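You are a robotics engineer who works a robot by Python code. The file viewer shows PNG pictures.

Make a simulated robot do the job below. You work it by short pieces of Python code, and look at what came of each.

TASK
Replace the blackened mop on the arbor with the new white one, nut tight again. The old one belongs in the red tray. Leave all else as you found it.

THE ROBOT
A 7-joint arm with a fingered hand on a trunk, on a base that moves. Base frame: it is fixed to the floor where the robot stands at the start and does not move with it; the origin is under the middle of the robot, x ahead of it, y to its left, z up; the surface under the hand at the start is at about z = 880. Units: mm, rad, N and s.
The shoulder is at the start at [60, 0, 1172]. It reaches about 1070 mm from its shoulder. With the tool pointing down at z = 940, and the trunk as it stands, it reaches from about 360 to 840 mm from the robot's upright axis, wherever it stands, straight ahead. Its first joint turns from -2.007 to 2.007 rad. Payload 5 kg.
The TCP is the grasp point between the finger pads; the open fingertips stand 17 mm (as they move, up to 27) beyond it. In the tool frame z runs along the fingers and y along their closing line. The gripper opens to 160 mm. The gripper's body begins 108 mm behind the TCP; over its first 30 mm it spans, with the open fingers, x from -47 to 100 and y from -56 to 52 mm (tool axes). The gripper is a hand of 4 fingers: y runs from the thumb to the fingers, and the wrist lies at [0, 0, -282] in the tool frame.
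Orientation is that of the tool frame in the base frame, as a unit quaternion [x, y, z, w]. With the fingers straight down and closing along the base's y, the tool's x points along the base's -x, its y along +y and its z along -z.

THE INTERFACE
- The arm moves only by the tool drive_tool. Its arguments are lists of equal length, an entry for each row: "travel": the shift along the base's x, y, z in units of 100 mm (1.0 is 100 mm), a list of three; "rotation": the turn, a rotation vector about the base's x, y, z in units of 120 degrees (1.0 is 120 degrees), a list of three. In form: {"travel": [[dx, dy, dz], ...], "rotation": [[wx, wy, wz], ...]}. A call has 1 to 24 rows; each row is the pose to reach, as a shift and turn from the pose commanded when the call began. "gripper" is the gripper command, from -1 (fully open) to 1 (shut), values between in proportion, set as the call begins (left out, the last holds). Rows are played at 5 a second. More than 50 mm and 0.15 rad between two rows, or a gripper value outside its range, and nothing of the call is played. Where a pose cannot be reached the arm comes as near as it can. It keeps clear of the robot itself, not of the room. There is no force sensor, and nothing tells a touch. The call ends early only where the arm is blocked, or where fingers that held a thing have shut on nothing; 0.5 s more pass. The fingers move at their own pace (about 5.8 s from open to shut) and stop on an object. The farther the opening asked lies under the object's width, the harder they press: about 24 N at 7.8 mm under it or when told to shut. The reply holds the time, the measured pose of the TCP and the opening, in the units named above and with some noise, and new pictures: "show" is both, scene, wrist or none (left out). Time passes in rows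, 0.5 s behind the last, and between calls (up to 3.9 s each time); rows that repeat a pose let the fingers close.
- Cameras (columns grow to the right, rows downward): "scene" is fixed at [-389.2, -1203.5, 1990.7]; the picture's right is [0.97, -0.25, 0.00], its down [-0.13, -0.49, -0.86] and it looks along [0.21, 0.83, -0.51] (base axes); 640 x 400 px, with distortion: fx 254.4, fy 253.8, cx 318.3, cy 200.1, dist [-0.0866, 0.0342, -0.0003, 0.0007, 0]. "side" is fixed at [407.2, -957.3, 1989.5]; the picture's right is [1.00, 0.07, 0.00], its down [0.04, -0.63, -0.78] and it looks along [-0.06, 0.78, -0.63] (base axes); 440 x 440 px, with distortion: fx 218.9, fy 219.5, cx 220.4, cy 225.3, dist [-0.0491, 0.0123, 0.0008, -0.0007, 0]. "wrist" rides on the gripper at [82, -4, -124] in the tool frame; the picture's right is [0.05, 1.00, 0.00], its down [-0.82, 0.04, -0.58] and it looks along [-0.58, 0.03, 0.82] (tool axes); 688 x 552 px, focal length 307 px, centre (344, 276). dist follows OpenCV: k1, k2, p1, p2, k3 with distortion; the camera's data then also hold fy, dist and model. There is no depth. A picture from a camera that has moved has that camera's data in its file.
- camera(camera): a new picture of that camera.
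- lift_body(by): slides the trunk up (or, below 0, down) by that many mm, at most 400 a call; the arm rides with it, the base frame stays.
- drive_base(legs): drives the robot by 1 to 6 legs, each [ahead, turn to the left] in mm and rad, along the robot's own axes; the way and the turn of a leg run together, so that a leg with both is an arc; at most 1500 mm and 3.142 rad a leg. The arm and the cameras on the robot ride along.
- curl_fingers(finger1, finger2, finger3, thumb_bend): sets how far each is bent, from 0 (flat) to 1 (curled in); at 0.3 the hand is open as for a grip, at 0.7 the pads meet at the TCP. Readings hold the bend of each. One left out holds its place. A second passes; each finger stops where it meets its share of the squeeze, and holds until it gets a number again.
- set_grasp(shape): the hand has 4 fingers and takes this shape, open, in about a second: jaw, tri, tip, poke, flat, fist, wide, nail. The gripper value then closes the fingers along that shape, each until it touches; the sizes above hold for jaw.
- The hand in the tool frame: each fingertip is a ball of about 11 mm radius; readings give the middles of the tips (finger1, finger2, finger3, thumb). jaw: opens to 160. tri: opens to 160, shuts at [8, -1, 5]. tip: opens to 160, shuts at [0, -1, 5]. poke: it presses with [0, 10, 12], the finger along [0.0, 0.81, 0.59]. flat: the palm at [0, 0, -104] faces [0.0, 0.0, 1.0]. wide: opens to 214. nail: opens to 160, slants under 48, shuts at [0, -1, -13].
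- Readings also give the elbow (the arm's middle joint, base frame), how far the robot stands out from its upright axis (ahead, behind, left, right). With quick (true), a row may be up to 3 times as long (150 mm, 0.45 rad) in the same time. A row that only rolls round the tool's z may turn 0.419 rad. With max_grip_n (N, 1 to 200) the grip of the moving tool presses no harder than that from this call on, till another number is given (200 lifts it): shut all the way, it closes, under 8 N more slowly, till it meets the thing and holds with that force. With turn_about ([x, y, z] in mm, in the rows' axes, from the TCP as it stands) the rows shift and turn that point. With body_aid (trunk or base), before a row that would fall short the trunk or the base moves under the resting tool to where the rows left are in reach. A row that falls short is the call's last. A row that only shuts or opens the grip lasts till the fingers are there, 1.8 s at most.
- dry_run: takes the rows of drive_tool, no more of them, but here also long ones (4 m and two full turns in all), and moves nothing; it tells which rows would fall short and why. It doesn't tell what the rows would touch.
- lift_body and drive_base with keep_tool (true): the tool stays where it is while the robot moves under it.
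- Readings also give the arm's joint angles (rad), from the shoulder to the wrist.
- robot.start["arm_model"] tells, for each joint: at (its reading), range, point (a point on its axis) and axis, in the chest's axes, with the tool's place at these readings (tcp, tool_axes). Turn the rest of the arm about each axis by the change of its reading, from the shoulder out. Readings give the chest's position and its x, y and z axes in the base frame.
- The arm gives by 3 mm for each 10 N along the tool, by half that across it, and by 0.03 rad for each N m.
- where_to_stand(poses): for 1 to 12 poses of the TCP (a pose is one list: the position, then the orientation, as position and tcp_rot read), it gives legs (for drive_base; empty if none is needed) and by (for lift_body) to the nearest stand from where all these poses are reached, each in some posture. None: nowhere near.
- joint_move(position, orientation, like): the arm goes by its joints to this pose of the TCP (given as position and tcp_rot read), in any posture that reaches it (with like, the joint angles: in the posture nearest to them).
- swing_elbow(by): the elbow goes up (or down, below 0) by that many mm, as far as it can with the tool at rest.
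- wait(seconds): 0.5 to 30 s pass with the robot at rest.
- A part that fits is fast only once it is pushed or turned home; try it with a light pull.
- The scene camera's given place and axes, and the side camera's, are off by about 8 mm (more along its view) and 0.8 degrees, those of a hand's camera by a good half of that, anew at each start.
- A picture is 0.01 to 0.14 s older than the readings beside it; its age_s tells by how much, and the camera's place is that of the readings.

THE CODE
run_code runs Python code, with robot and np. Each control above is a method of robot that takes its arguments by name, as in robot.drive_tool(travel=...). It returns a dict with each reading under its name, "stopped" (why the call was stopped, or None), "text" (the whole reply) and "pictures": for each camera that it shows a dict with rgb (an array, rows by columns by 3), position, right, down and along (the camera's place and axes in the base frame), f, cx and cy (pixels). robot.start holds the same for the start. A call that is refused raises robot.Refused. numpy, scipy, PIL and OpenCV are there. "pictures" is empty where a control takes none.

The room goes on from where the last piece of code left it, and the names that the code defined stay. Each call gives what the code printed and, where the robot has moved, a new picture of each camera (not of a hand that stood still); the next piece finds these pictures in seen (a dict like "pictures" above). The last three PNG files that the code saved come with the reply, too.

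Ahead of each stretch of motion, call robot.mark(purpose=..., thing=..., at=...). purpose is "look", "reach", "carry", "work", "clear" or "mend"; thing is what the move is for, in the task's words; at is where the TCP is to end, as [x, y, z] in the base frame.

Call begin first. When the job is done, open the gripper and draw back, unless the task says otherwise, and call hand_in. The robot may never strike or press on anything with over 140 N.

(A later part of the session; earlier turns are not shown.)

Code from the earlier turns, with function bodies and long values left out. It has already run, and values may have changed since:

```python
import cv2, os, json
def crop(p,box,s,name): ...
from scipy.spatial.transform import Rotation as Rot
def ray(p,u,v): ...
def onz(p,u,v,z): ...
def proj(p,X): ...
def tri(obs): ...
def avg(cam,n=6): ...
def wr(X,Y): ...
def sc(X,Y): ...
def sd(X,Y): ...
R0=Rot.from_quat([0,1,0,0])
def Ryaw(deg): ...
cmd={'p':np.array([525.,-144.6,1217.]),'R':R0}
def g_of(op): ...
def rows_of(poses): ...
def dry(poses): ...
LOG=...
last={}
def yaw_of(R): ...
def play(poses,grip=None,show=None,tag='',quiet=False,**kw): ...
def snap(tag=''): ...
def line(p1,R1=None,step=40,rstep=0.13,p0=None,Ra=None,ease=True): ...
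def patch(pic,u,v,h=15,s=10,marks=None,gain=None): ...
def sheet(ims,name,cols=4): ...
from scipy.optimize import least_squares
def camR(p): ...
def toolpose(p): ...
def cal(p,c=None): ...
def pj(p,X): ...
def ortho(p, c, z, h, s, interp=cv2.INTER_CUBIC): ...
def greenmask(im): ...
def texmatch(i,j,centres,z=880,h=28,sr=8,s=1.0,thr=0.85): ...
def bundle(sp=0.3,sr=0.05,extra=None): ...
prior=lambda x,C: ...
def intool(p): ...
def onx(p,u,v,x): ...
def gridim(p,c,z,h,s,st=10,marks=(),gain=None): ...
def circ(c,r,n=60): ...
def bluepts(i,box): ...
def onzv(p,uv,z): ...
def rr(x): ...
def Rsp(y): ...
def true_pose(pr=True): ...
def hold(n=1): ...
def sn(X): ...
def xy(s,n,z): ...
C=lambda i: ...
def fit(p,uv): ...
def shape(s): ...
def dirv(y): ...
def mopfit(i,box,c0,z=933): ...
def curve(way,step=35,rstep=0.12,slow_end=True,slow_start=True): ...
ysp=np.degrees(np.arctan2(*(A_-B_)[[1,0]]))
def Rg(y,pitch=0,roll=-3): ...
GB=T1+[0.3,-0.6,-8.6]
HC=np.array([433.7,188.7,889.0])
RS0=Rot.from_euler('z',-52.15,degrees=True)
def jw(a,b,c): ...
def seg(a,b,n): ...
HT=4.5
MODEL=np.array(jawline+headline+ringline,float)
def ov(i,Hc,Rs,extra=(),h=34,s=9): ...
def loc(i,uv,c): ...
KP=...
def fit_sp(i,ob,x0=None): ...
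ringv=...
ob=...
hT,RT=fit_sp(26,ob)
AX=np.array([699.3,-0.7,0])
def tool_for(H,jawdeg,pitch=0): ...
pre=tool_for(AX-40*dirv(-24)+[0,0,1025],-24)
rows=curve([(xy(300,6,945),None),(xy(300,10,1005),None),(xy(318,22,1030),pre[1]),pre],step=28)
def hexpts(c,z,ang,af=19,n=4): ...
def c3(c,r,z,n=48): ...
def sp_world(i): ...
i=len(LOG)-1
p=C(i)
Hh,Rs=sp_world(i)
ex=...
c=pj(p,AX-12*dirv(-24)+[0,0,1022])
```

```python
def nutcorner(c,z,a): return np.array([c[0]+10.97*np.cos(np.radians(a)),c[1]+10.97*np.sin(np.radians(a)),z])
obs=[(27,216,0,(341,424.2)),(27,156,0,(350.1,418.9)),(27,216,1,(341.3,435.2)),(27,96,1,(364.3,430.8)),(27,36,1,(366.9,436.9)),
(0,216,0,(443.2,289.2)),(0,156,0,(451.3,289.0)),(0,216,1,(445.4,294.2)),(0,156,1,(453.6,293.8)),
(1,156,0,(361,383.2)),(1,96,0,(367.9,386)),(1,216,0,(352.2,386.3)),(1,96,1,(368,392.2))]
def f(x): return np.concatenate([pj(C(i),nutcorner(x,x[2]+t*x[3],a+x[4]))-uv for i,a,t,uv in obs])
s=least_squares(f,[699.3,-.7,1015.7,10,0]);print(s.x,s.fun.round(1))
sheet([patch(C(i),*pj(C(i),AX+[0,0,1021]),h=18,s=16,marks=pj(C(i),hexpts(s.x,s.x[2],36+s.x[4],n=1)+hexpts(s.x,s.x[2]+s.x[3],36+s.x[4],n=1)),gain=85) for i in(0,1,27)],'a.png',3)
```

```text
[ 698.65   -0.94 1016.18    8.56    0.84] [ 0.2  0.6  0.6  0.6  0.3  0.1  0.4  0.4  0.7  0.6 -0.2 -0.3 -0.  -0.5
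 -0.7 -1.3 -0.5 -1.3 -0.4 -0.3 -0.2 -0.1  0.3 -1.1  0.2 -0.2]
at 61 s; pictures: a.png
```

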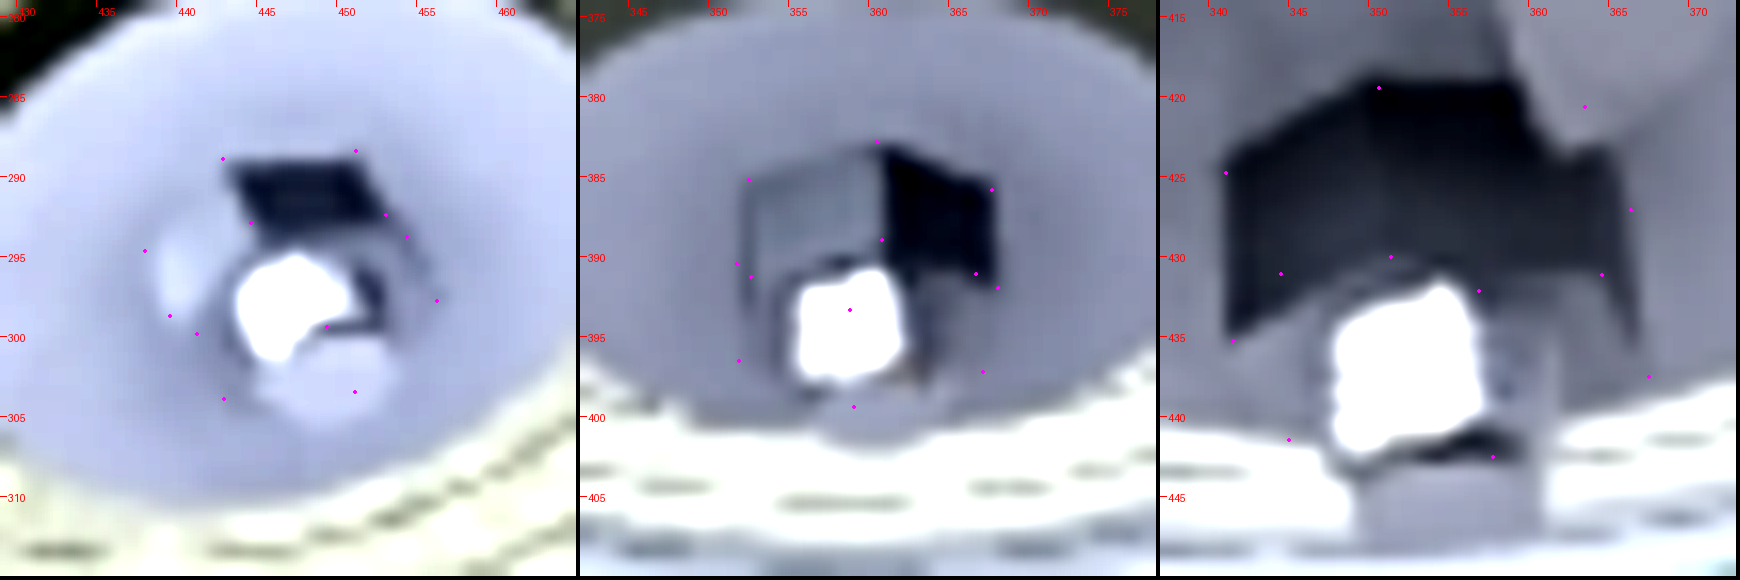

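```python
AX=np.array([698.8,-1.1,0]);ZH=1021.6
def look_nut(ang,name='a.png',z0=1015.9):
    i=len(LOG)-1;p=C(i);Hh,Rs=sp_world(i)
    print('jaw centre - axis',Hh-AX,'jaw dir',Rs.as_euler('ZYX',degrees=True)+[15,0,0])
    ex=hexpts(AX,z0,ang,n=1)+hexpts(AX,z0+9.3,ang,n=1)+c3(AX,29.5,1015.9)
    c=pj(p,AX+[0,0,1020])
    sheet([patch(p,*c,h=45,s=10,marks=[],gain=97),patch(p,*c,h=45,s=10,marks=list(pj(p,ex))+list(pj(p,Hh+Rs.apply(MODEL))))],name,2)
robot.mark(purpose='work',thing='nut',at=tool_for(AX+[0,0,ZH],-24)[0].tolist())
play([tool_for(AX-d*dirv(-24)+[0,0,z],-24) for d,z in((35,1023.5),(27,ZH),(22,ZH))],show='wrist',tag='at nut');true_pose();look_nut(36)
```

```text
at nut t 62.5 pos [578.0, 90.8, 1021.5] dp [ 0.6 -0.7 -0.4] dR [-0.08 -0.1  -0.21] open 15.6 q [-0.005, 0.38, 0.194, 1.869, -0.34, 0.984, -0.885]
LOG 28 at nut
  cam-pose [ 578.28   92.03 1020.77] dp [ 0.93  0.5  -1.09] dR [ 0.11  0.03 -0.05]
jaw centre - axis [ -19.25    9.36 1020.29] jaw dir [-24.05   0.1    0.07]
at 62 s; pictures: scene, wrist, side, a.png
```

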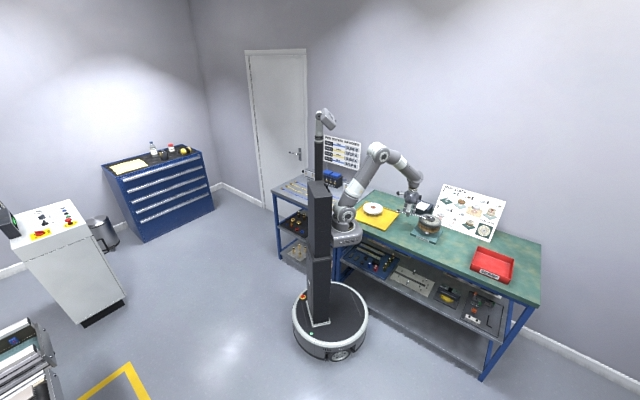

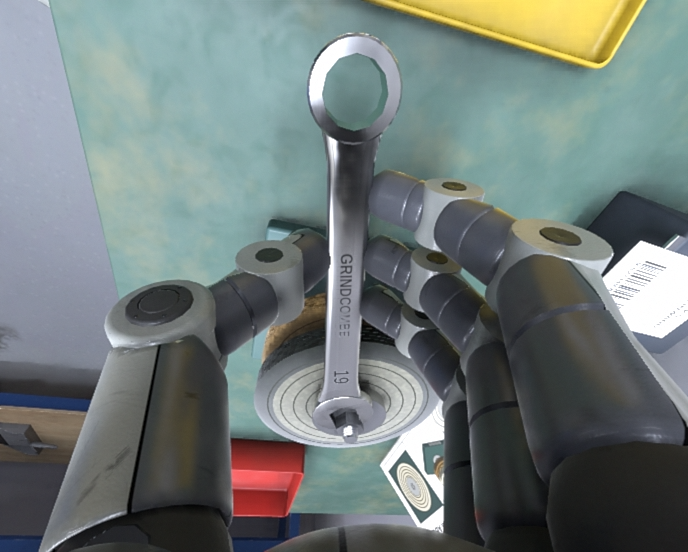

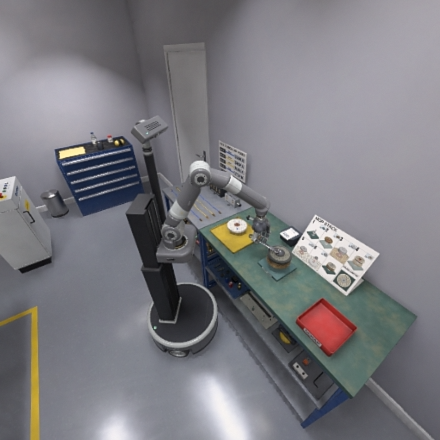

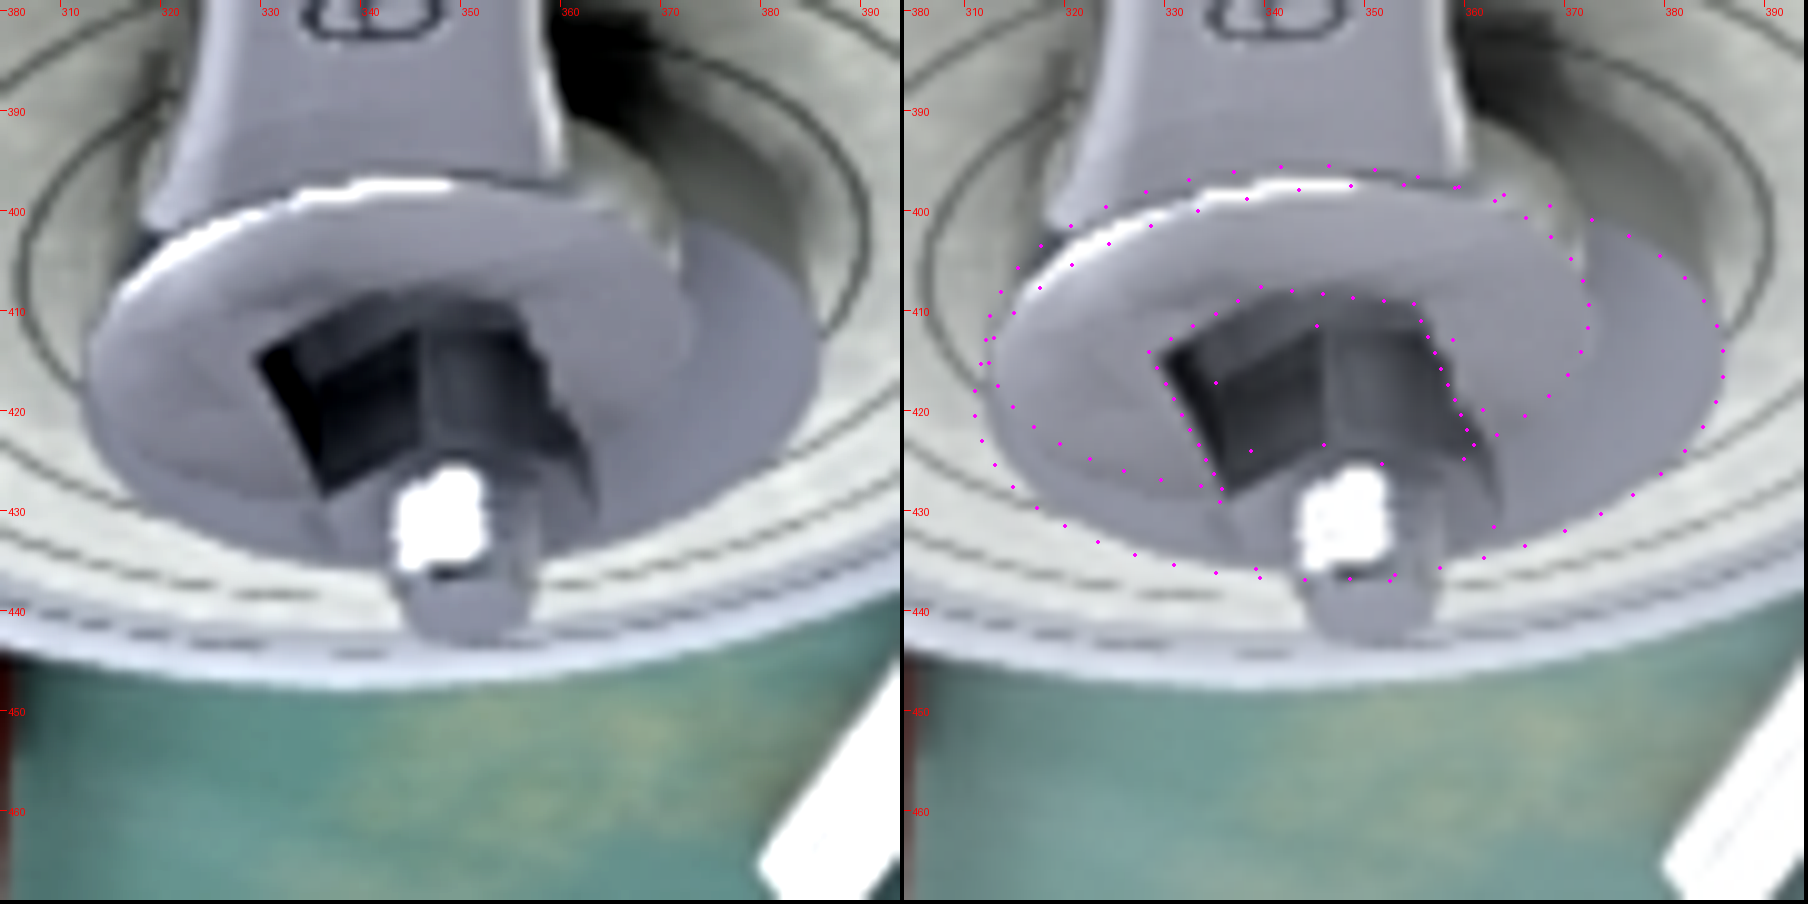

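```python
off=-0.4*dirv(66)+[0,0,0.6]
play([tool_for(AX+off-d*dirv(-24)+[0,0,ZH],-24) for d in(19,15,10,5,2,0.3)],show='wrist',tag='on nut');true_pose();look_nut(36);print(last['fingertips'])
```

```text
on nut t 64.1 pos [594.0, 84.4, 1022.5] dp [-3.   2.1  0. ] dR [ 0.21  0.04 -0.2 ] open 15.3 q [0.007, 0.415, 0.188, 1.813, -0.349, 1.012, -0.915]
LOG 29 on nut
  cam-pose [ 594.76   85.46 1022.98] dp [-2.25  3.12  0.52] dR [ 0.1   0.12 -0.08]
jaw centre - axis [  -2.81    2.73 1022.35] jaw dir [-24.08   0.16   0.  ]
[[29.8, 16.4, 5.4], [-0.2, 17.0, 6.2], [-30.4, 18.1, 5.9], [-0.3, -19.7, 3.4]]
at 64 s; pictures: scene, wrist, side, a.png
```

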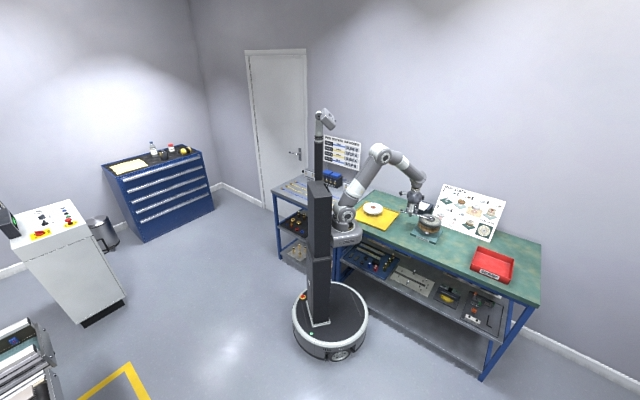

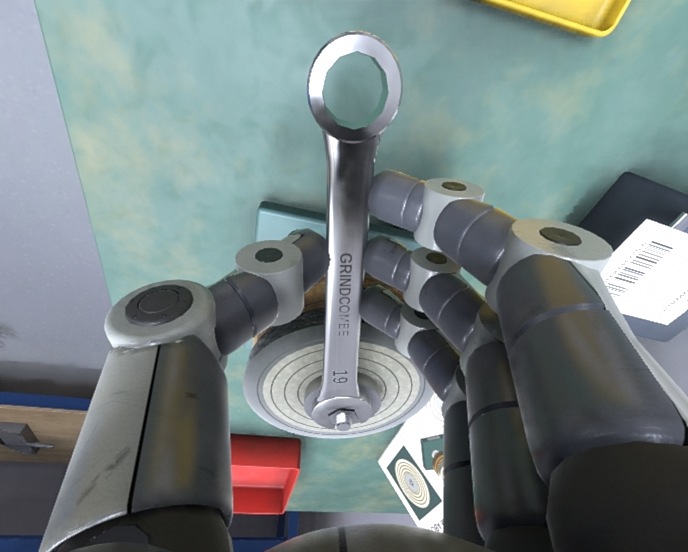

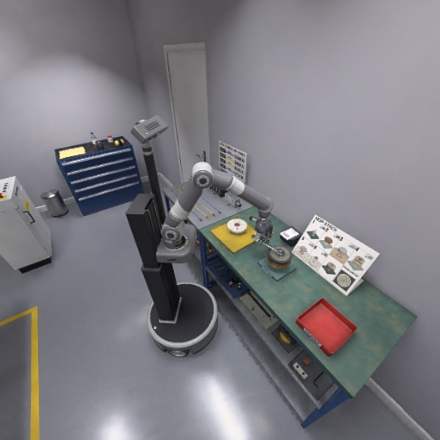

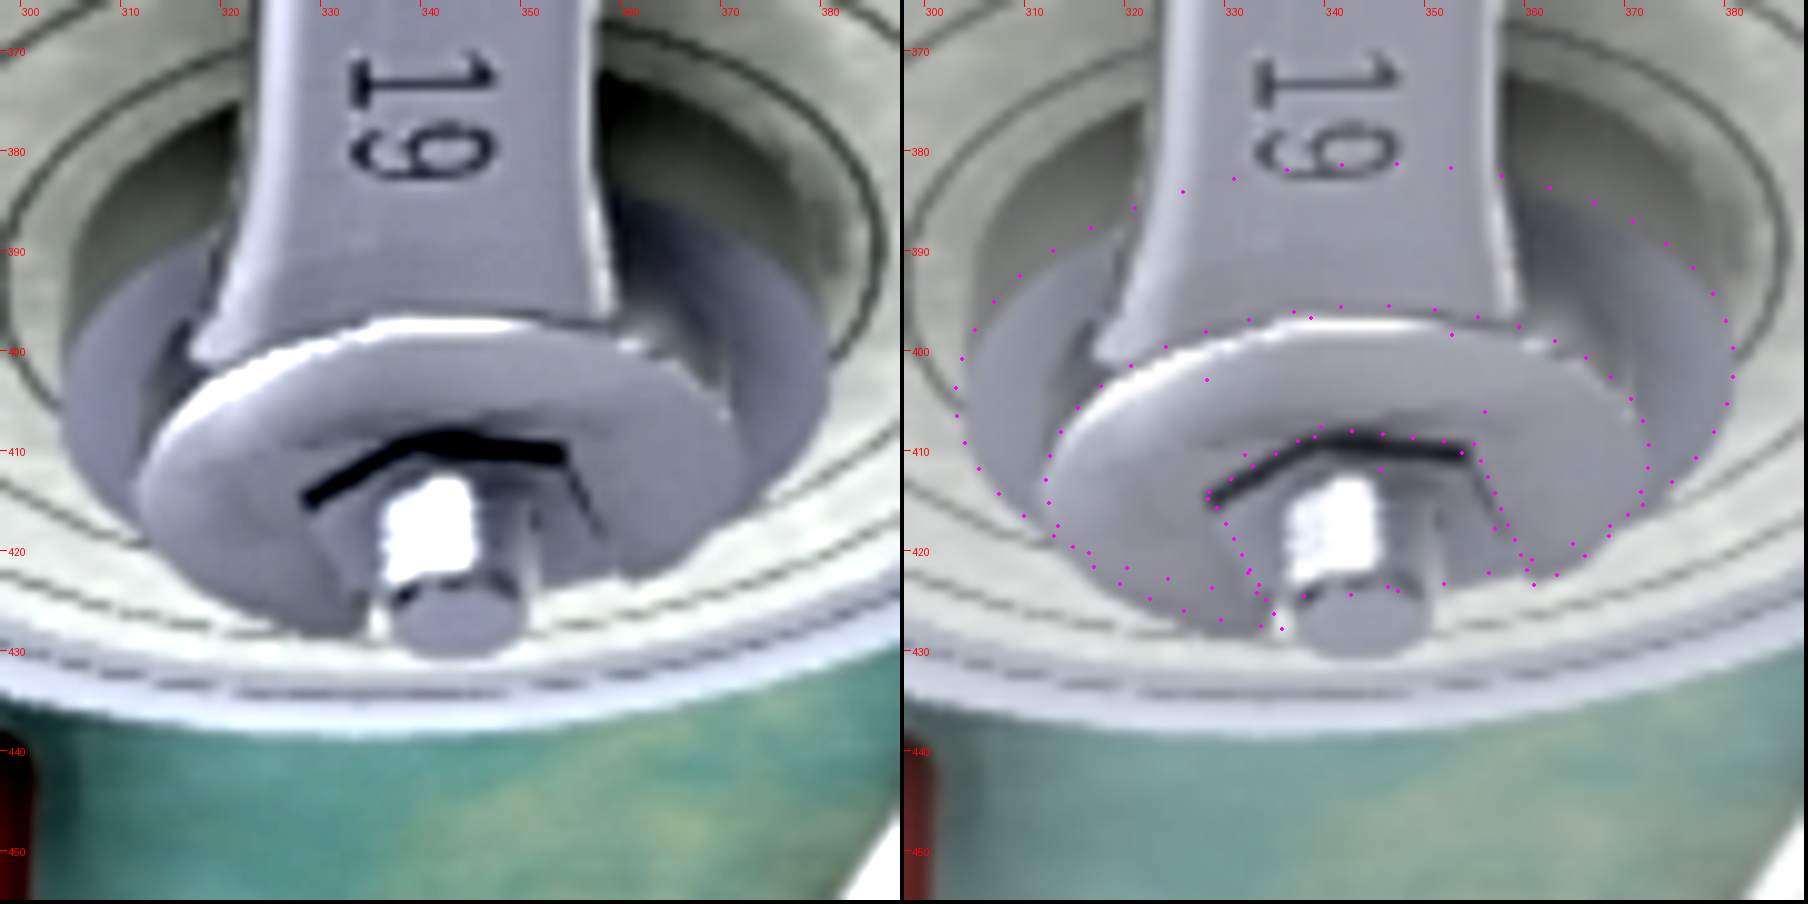

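```python
def arc(a0,a1,step=2.5,d=2.5,z=None):
    n=int(np.ceil(abs(a1-a0)/step));return [tool_for(AX-d*dirv(a)+[0,0,ZH if z is None else z],a) for a in np.linspace(a0,a1,n+1)[1:]]
robot.mark(purpose='work',thing='nut',at=arc(0,36)[-1][0].tolist())
play(arc(-24,-10),show='wrist',tag='turn1');true_pose();look_nut(36);print(last['fingertips'])
```

```text
turn1 t 65.7 pos [576.8, 56.4, 1022.1] dp [-1.   0.4  0.2] dR [ 0.26 -0.01 -0.16] open 15.3 q [0.106, 0.375, 0.236, 1.881, -0.335, 0.99, -1.208]
LOG 30 turn1
  cam-pose [ 577.54   56.31 1020.71] dp [-0.21  0.3  -1.15] dR [ 0.18  0.15 -0.09]
jaw centre - axis [  -2.77    0.55 1019.96] jaw dir [-10.09   0.21   0.1 ]
[[29.8, 16.4, 5.4], [-0.2, 17.0, 6.2], [-30.4, 18.1, 5.9], [-0.3, -19.7, 3.4]]
at 66 s; pictures: scene, wrist, side, a.png
```

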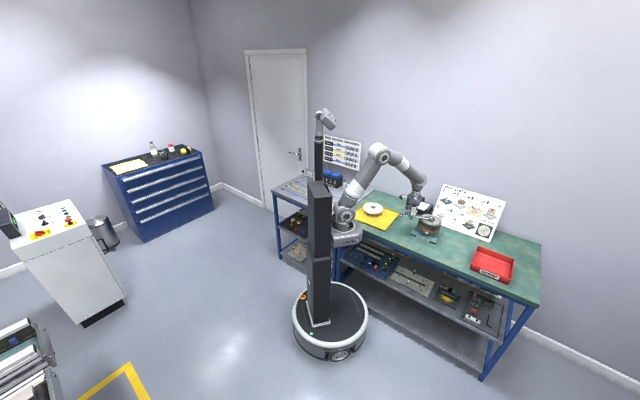

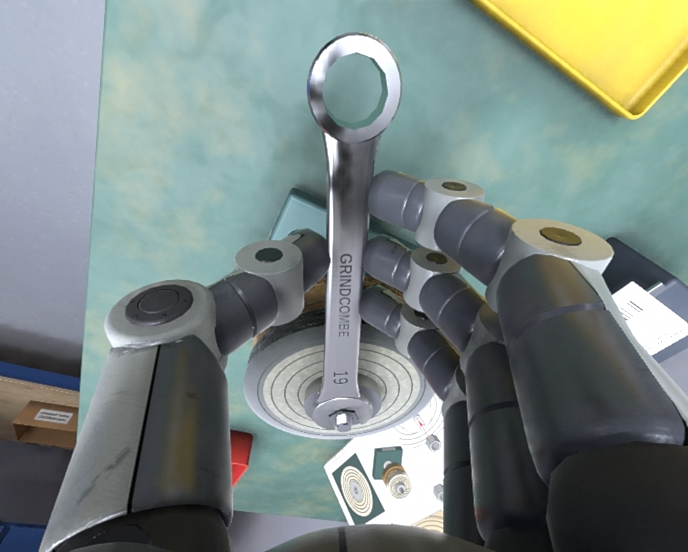

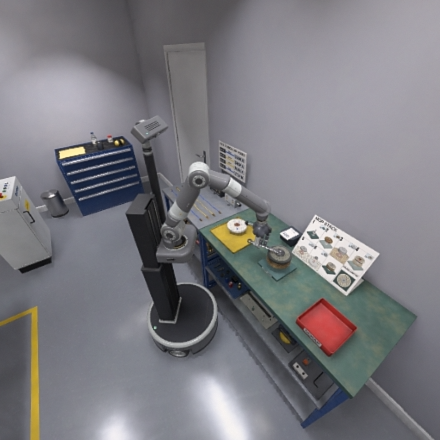

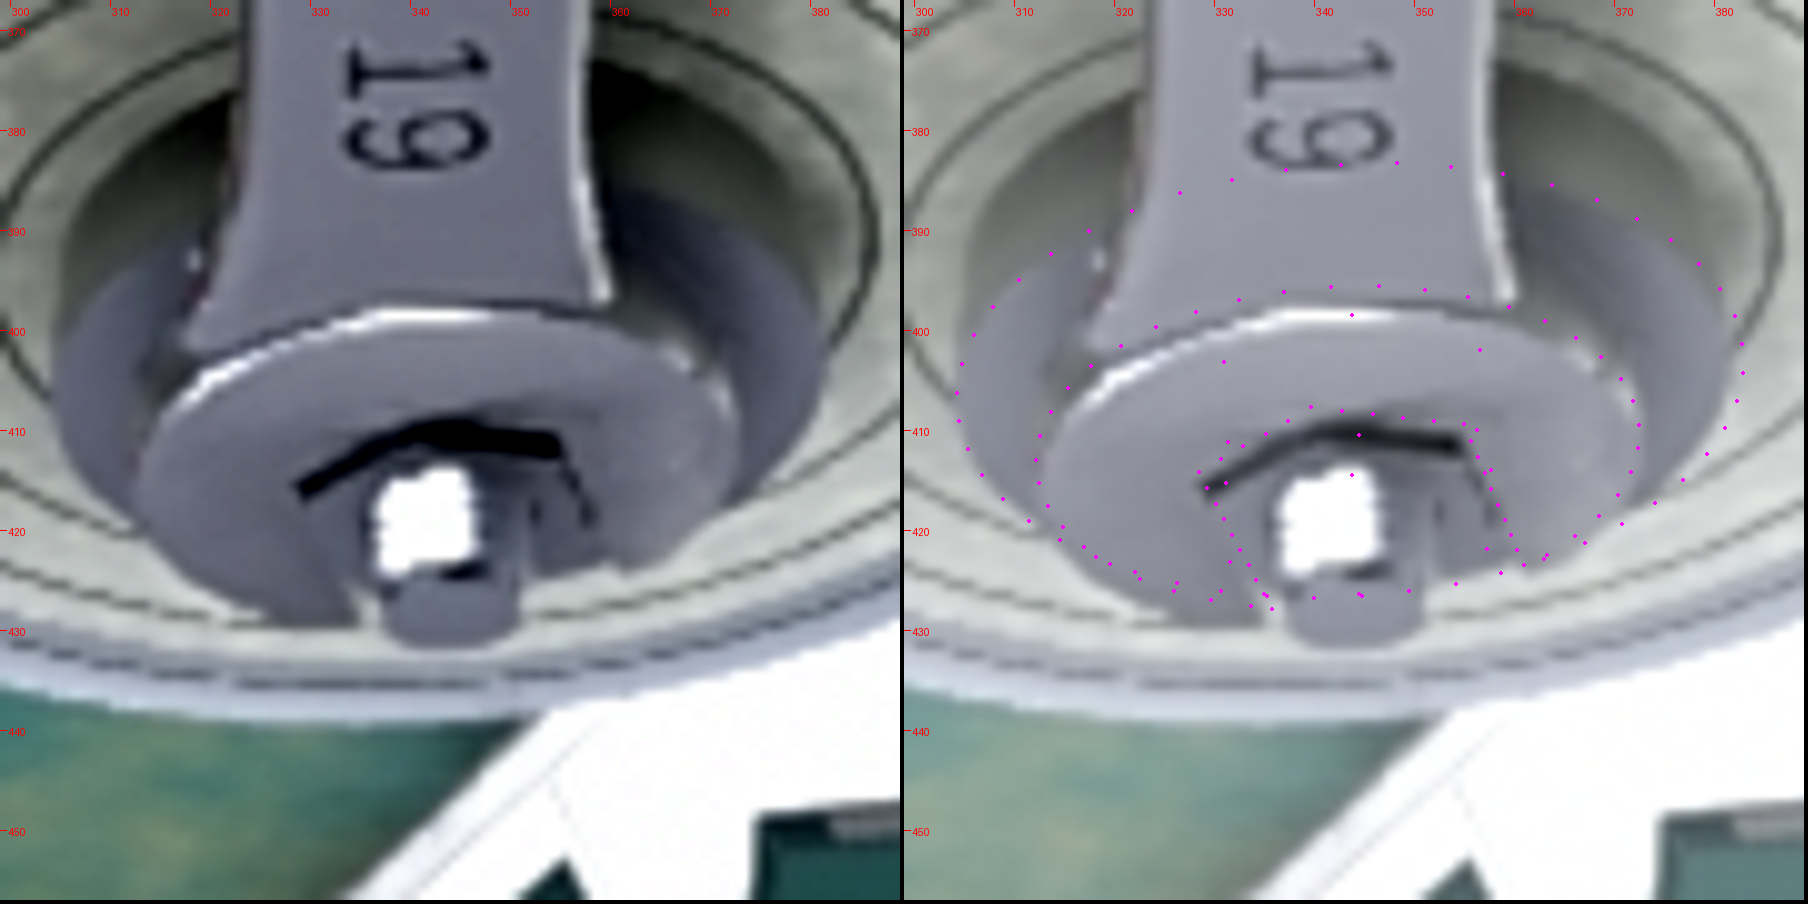

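```python
def polar(i,z=1005.8,r0=36,r1=60,na=720):
    p=C(i);r=np.arange(r0,r1,0.5)[:,None];a=np.radians(np.arange(na)*360/na)[None]
    X=np.stack([AX[0]+r*np.cos(a),AX[1]+r*np.sin(a),z+0*r*a],-1);uv=pj(p,X).astype(np.float32)-.5
    return cv2.remap(p['rgb'],uv[...,0],uv[...,1],cv2.INTER_CUBIC)
def pol_shift(i,j,sectors=((60,115),(185,250)),z=1005.8):
    def f(k):
        g=polar(k,z).astype(np.float32).mean(2);g=cv2.GaussianBlur(g,(0,0),sigmaX=1.5,sigmaY=1)-cv2.GaussianBlur(g,(0,0),sigmaX=14,sigmaY=1);return g
    A,B=f(i),f(j);idx=np.concatenate([np.arange(2*a,2*b) for a,b in sectors])%720
    sc_=[np.corrcoef(A[:,idx].ravel(),B[:,(idx+s)%720].ravel())[0,1] for s in range(-360,360)]
    o=np.argsort(sc_)[::-1][:4];print(i,j,[((k-360)/2,round(sc_[k],2)) for k in o])
pol_shift(28,29);pol_shift(29,30)
sheet([gridim(C(i),AX,1005.8,80,5,gain=(120,235)) for i in(29,30)],'a.png',2)
```

```text
28 29 [(np.float64(0.5), np.float64(0.44)), (np.float64(0.0), np.float64(0.43)), (np.float64(1.0), np.float64(0.42)), (np.float64(-0.5), np.float64(0.4))]
29 30 [(np.float64(0.5), np.float64(0.51)), (np.float64(0.0), np.float64(0.5)), (np.float64(1.0), np.float64(0.49)), (np.float64(-0.5), np.float64(0.47))]
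at 66 s; pictures: a.png
```

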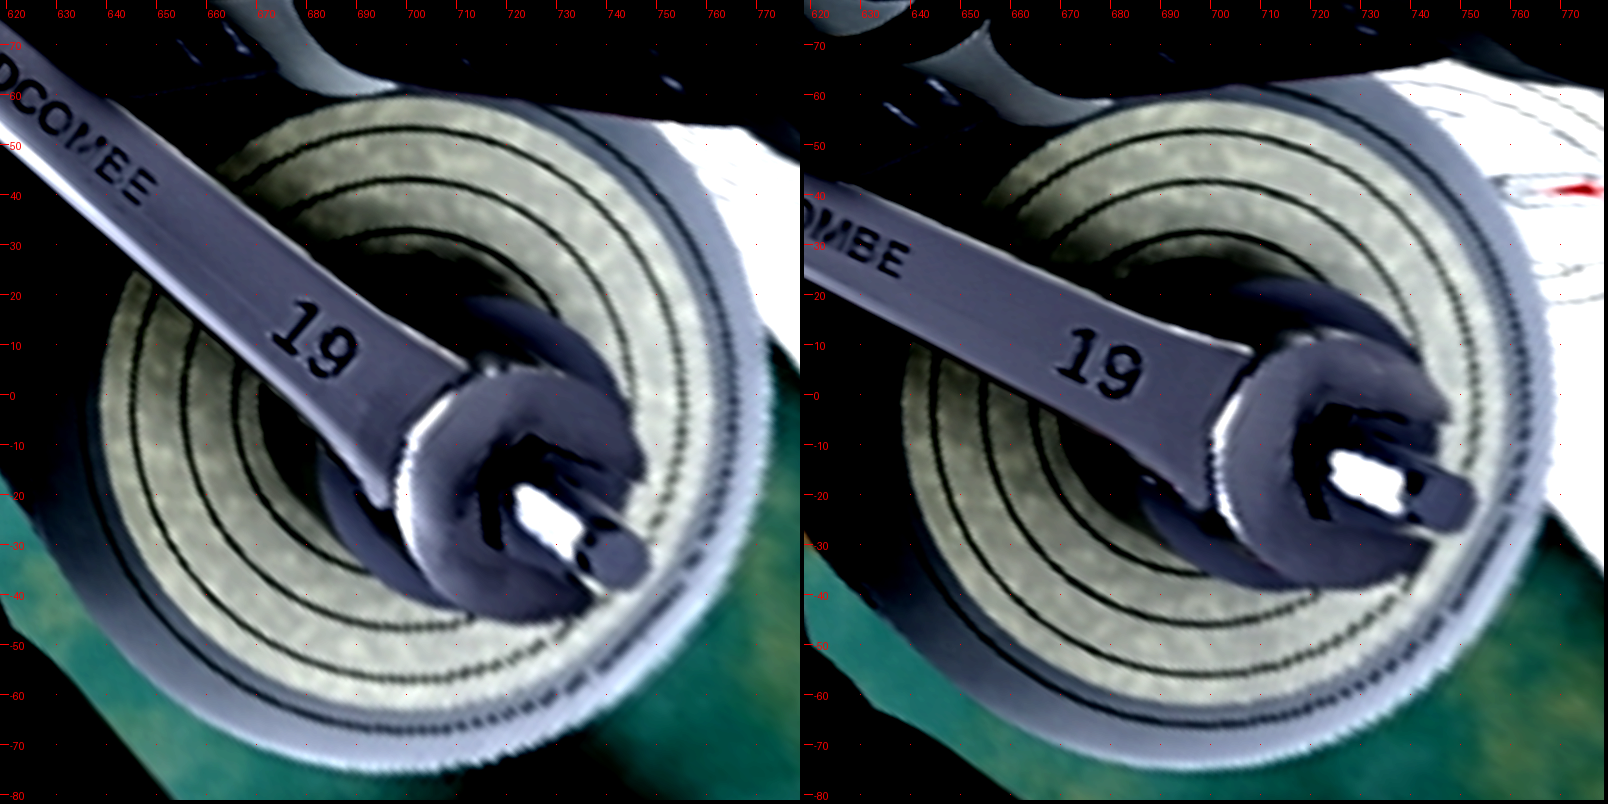

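```python
play(arc(-10,26,step=4.5,d=3,z=1022),show='wrist',tag='turn2');true_pose();look_nut(26);print(last['fingertips'])
pol_shift(30,31,sectors=((75,125),(220,270)))
```

```text
turn2 t 67.6 pos [568.0, -28.3, 1023.0] dp [ 1.1 -2.   0.7] dR [ 0.19 -0.13  0.09] open 15.4 q [0.363, 0.375, 0.33, 1.892, -0.354, 1.028, -2.014]
LOG 31 turn2
  cam-pose [ 567.05  -27.3  1021.97] dp [ 0.2  -1.03 -0.29] dR [ 0.13 -0.14  0.35]
jaw centre - axis [  -2.65   -1.57 1022.08] jaw dir [26.35 -0.16  0.1 ]
[[29.8, 16.4, 5.4], [-0.2, 17.0, 6.2], [-30.0, 18.1, 5.5], [-0.3, -19.7, 3.4]]
30 31 [(np.float64(0.0), np.float64(0.64)), (np.float64(-0.5), np.float64(0.62)), (np.float64(0.5), np.float64(0.61)), (np.float64(-1.0), np.float64(0.56))]
at 68 s; pictures: scene, wrist, side, a.png
```

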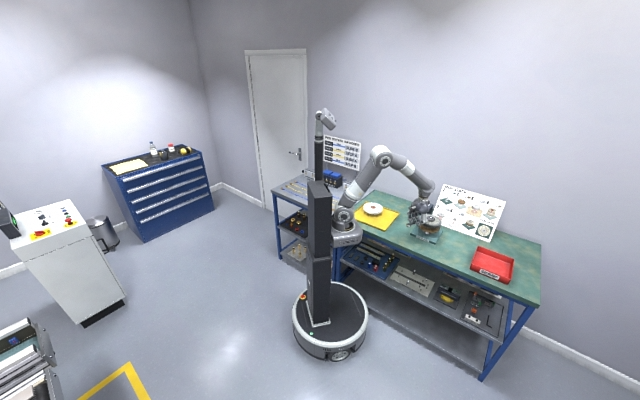

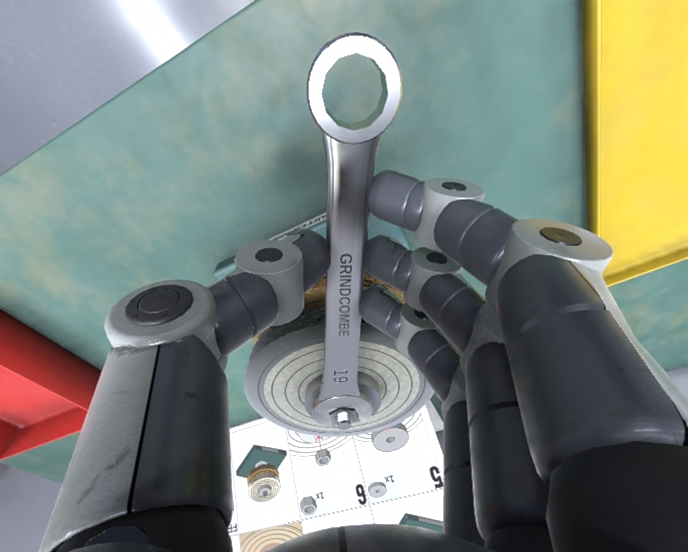

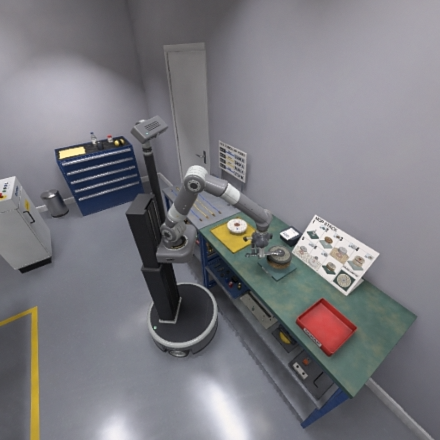

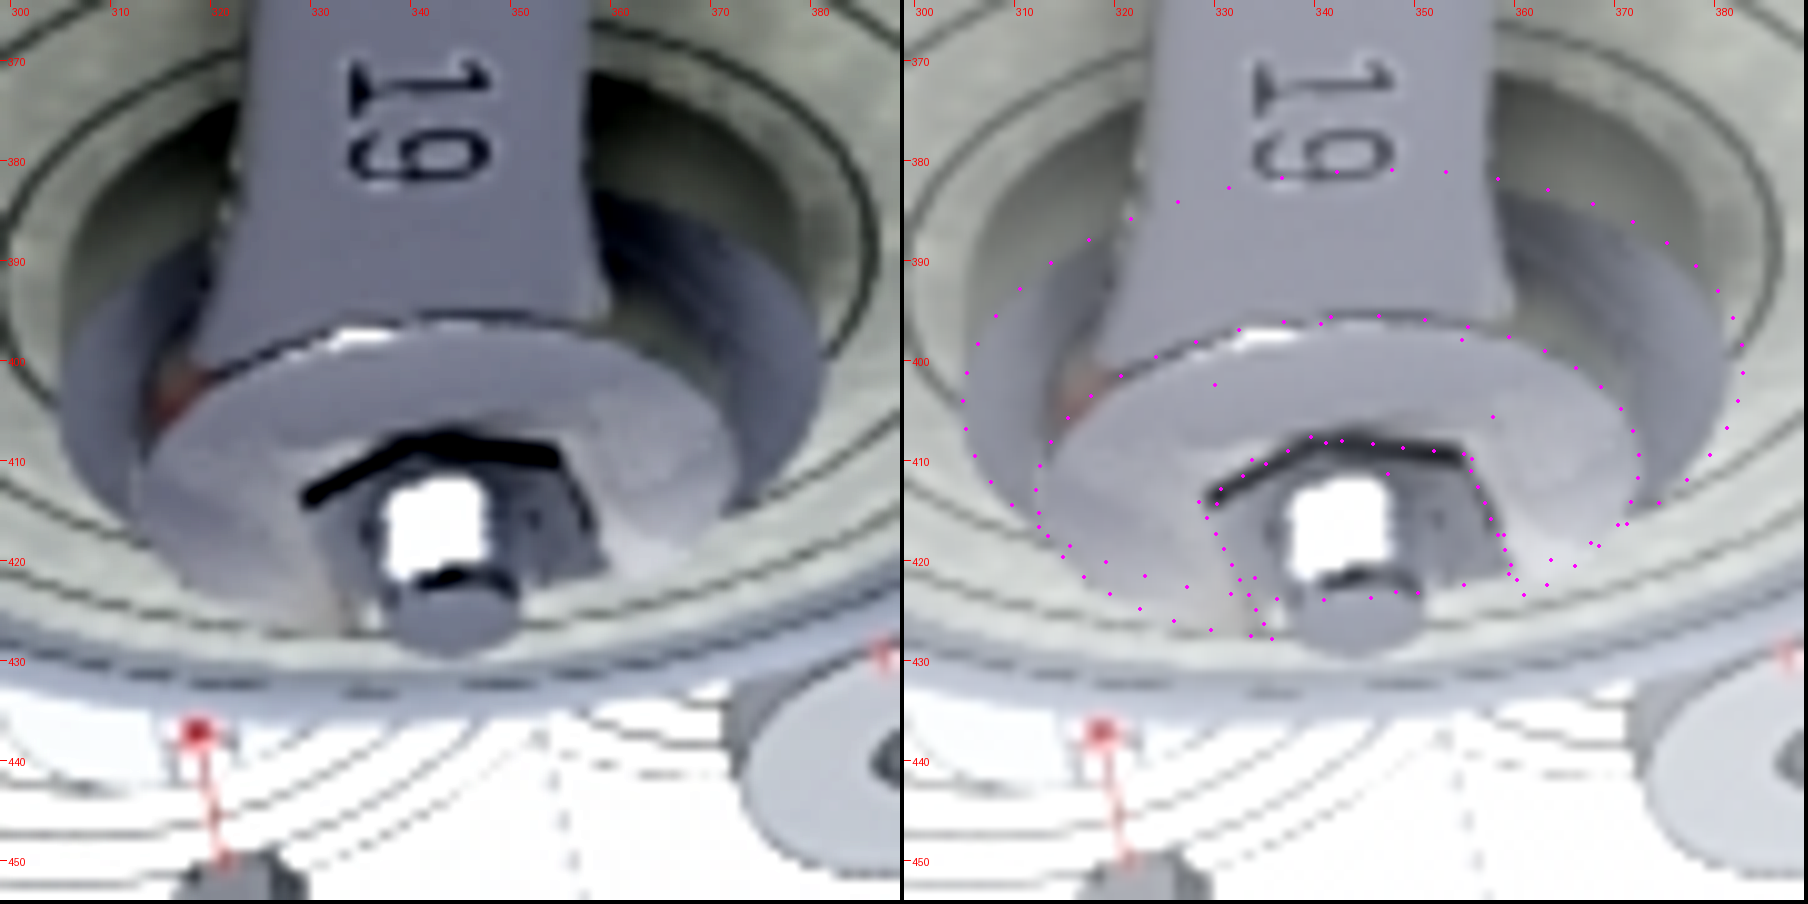

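```python
RB2=Rg(ysp,-2.9);GB2=GB+[0,0,-0.3]
robot.mark(purpose='carry',thing='spanner',at=GB2.tolist())
rows=[tool_for(AX-d*dirv(26)+[0,0,z],26) for d,z in((7,1022),(14,1022.3),(24,1023),(38,1025))]
save=dict(cmd);cmd['p'],cmd['R']=rows[-1]
rows+=curve([([505,0,1026],Rg(-8,-2)),(xy(292,-5,1000),Rg(-44,-2.9)),(xy(296,8,950),RB2),(xy(306,10,922),RB2),(GB2+[0,0,8],RB2)],step=30,slow_start=False)
rows+=[(GB2+[0,0,3],RB2),(GB2,RB2)]
cmd.update(save)
for p_,R_ in rows:
    h=p_+R_.apply(hT);print(np.round(np.linalg.norm((h-AX)[:2])),round(h[2]),end=' | ')
play(rows,show='wrist',tag='parked');true_pose()
robot.mark(purpose='clear',thing='spanner',at=(GB2+[0,0,30]).tolist())
play(hold(),grip=g_of(34),show='wrist',tag='let go');true_pose()
```

```text
7.0 1022 | 14.0 1022 | 24.0 1023 | 38.0 1025 | 50.0 1026 | 60.0 1027 | 68.0 1027 | 76.0 1026 | 86.0 1022 | 98.0 1017 | 110.0 1010 | 119.0 1002 | 118.0 974 | 113.0 943 | 107.0 924 | 103.0 917 | 103.0 912 | 103.0 909 | parked t 71.4 pos [512.1, 109.8, 905.7] dp [ 0.9 -0.9 -0.4] dR [ 0.43 -0.2   0.14] open 15.4 q [-0.063, 0.464, 0.211, 2.135, -0.386, 0.567, -0.377]
LOG 32 parked
  cam-pose [513.34 110.42 906.38] dp [ 2.15 -0.3   0.28] dR [ 0.43 -0.22  0.12]
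let go t 72.5 pos [511.9, 110.5, 906.2] dp [ 0.7 -0.2  0.1] dR [-0.03 -0.11  0.02] open 33.6 q [-0.075, 0.464, 0.204, 2.135, -0.394, 0.572, -0.368]
LOG 33 let go
  cam-pose [510.78 109.7  905.7 ] dp [-0.41 -1.02 -0.4 ] dR [-0.09  0.08  0.08]
at 73 s; pictures: scene, wrist, side
```

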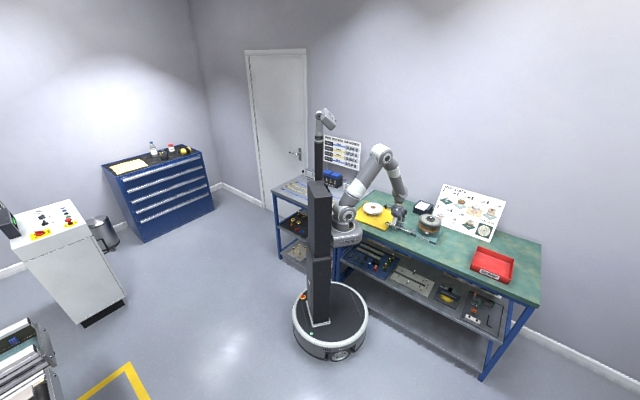

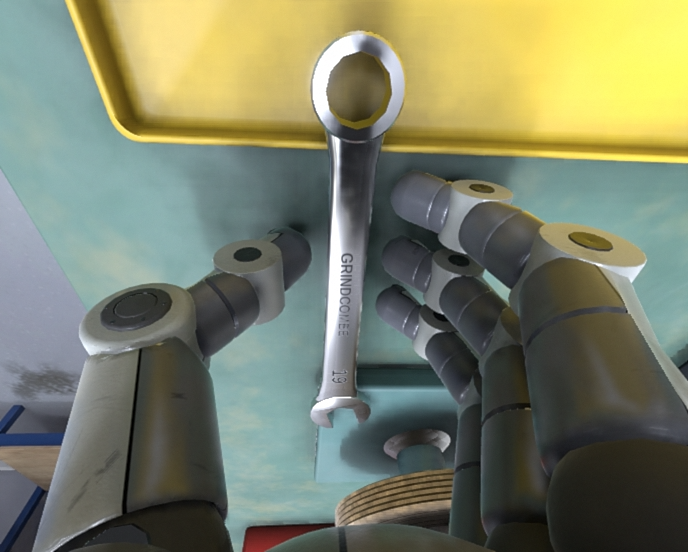

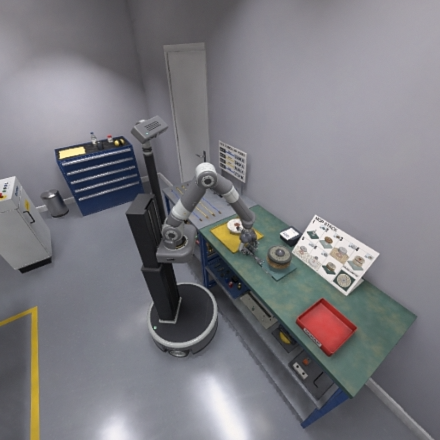

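```python
ZN=1015.3
def dry_roll(y0,ys):
    ps=[(GB2+[0,0,130],Ryaw(-60)),(AX+[0,0,1050],Ryaw(y0))]+[(AX+[0,0,ZN],Ryaw(y)) for y in ys]
    return dry(ps)
r=dry_roll(-157,[-157,-97,-37,23,53,83,113,143])
r=dry_roll(-157,[-157,-217,-247,-277,-307,-337])
print(r.keys())
```

```text
would fall short: row 9, 10 (row 9: joint 7 at its end (1 is at the shoulder); short by 1.0 mm and 0.471 rad; another posture of the arm reaches the last pose; with body_aid the robot looks for a place from which the rows are in reach)
fingertips at the last pose, as now bent (base frame): [[707.0, -41.0, 1009.0], [683.0, -23.0, 1010.0], [659.0, -5.0, 1010.0], [717.0, 22.0, 1011.0]]
would fall short: row 5, 6 (row 5: joint 7 at its end (1 is at the shoulder); short by 1.0 mm and 0.454 rad; another posture of the arm reaches the last pose; with body_aid the robot looks for a place from which the rows are in reach)
fingertips at the last pose, as now bent (base frame): [[661.0, 12.0, 1009.0], [689.0, 24.0, 1010.0], [717.0, 35.0, 1010.0], [711.0, -28.0, 1011.0]]
dict_keys(['stopped', 'text', 'would fall short', 'fingertips at the last pose, as now bent (base frame)', 'pictures'])
at 73 s; pictures: scene, wrist, side
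```

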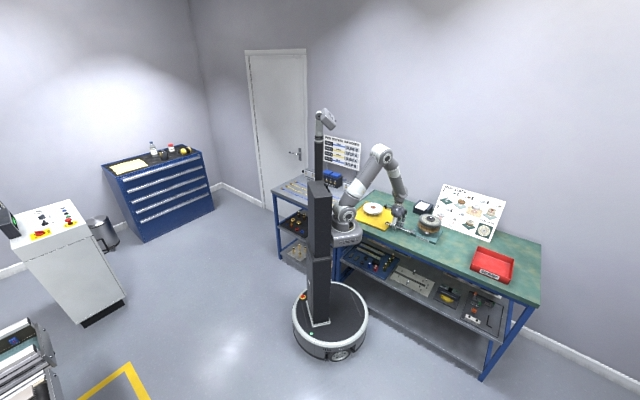

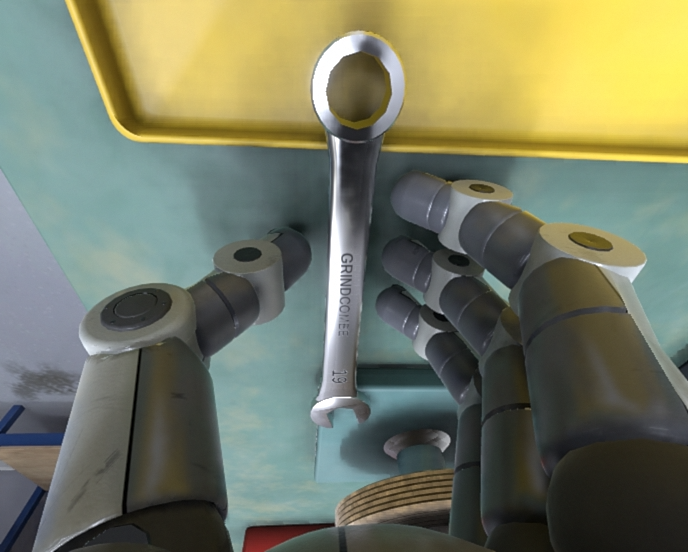

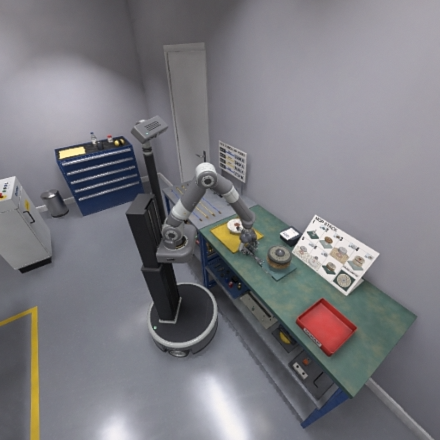

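```python
play(line(GB2+[0,0,55],Ryaw(-51),step=25),tag='rise')
robot.mark(purpose='reach',thing='nut',at=(AX+[0,0,ZN]).tolist())
shape('nail')
rows=curve([([530,100,1040],Ryaw(-85)),([620,45,1065],Ryaw(-150)),(AX+[0,0,1045],Ryaw(-217))],step=35,rstep=0.14)
play(rows,grip=g_of(34),show='wrist',tag='over nut');true_pose();print(last['fingertips'])
def top_nut(z=1025.2,ang=23,name='a.png',h=22,s=20,gain=(60,200)):
    i=len(LOG)-1
    sheet([gridim(C(i),AX,z,h,s,marks=hexpts(AX,z,ang,n=2),gain=gain),patch(C(i),344,270,h=110,s=4,marks=[])],name,2)
top_nut()
```

```text
rise t 73.6 pos [511.5, 112.3, 960.3] dp [ 0.3  1.6 -0.8] dR [ 0.16 -0.2   0.33] open 34.1 q [-0.012, 0.387, 0.262, 2.059, -0.365, 0.824, -0.531]
nail [511.6, 112.1, 960.1] 159.9 [[29.7, 117.5, -7.6], [-0.3, 89.2, 7.1], [-29.7, 117.5, -8.2], [-0.3, -88.9, 6.2]] None
over nut t 79.6 pos [699.6, -0.6, 1045.2] dp [0.8 0.5 0.2] dR [-0.04 -0.11  0.17] open 35.1 q [-0.208, 0.672, -0.326, 1.353, -0.166, 1.361, 1.691]
LOG 34 over nut
  cam-pose [ 698.72   -0.61 1044.6 ] dp [-0.08  0.49 -0.4 ] dR [-0.08 -0.11  0.15]
[[30.0, 124.1, -14.1], [-0.4, 27.4, -12.1], [-29.3, 125.0, -15.4], [0.0, -29.8, -14.0]]
at 80 s; pictures: scene, wrist, side, a.png
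```

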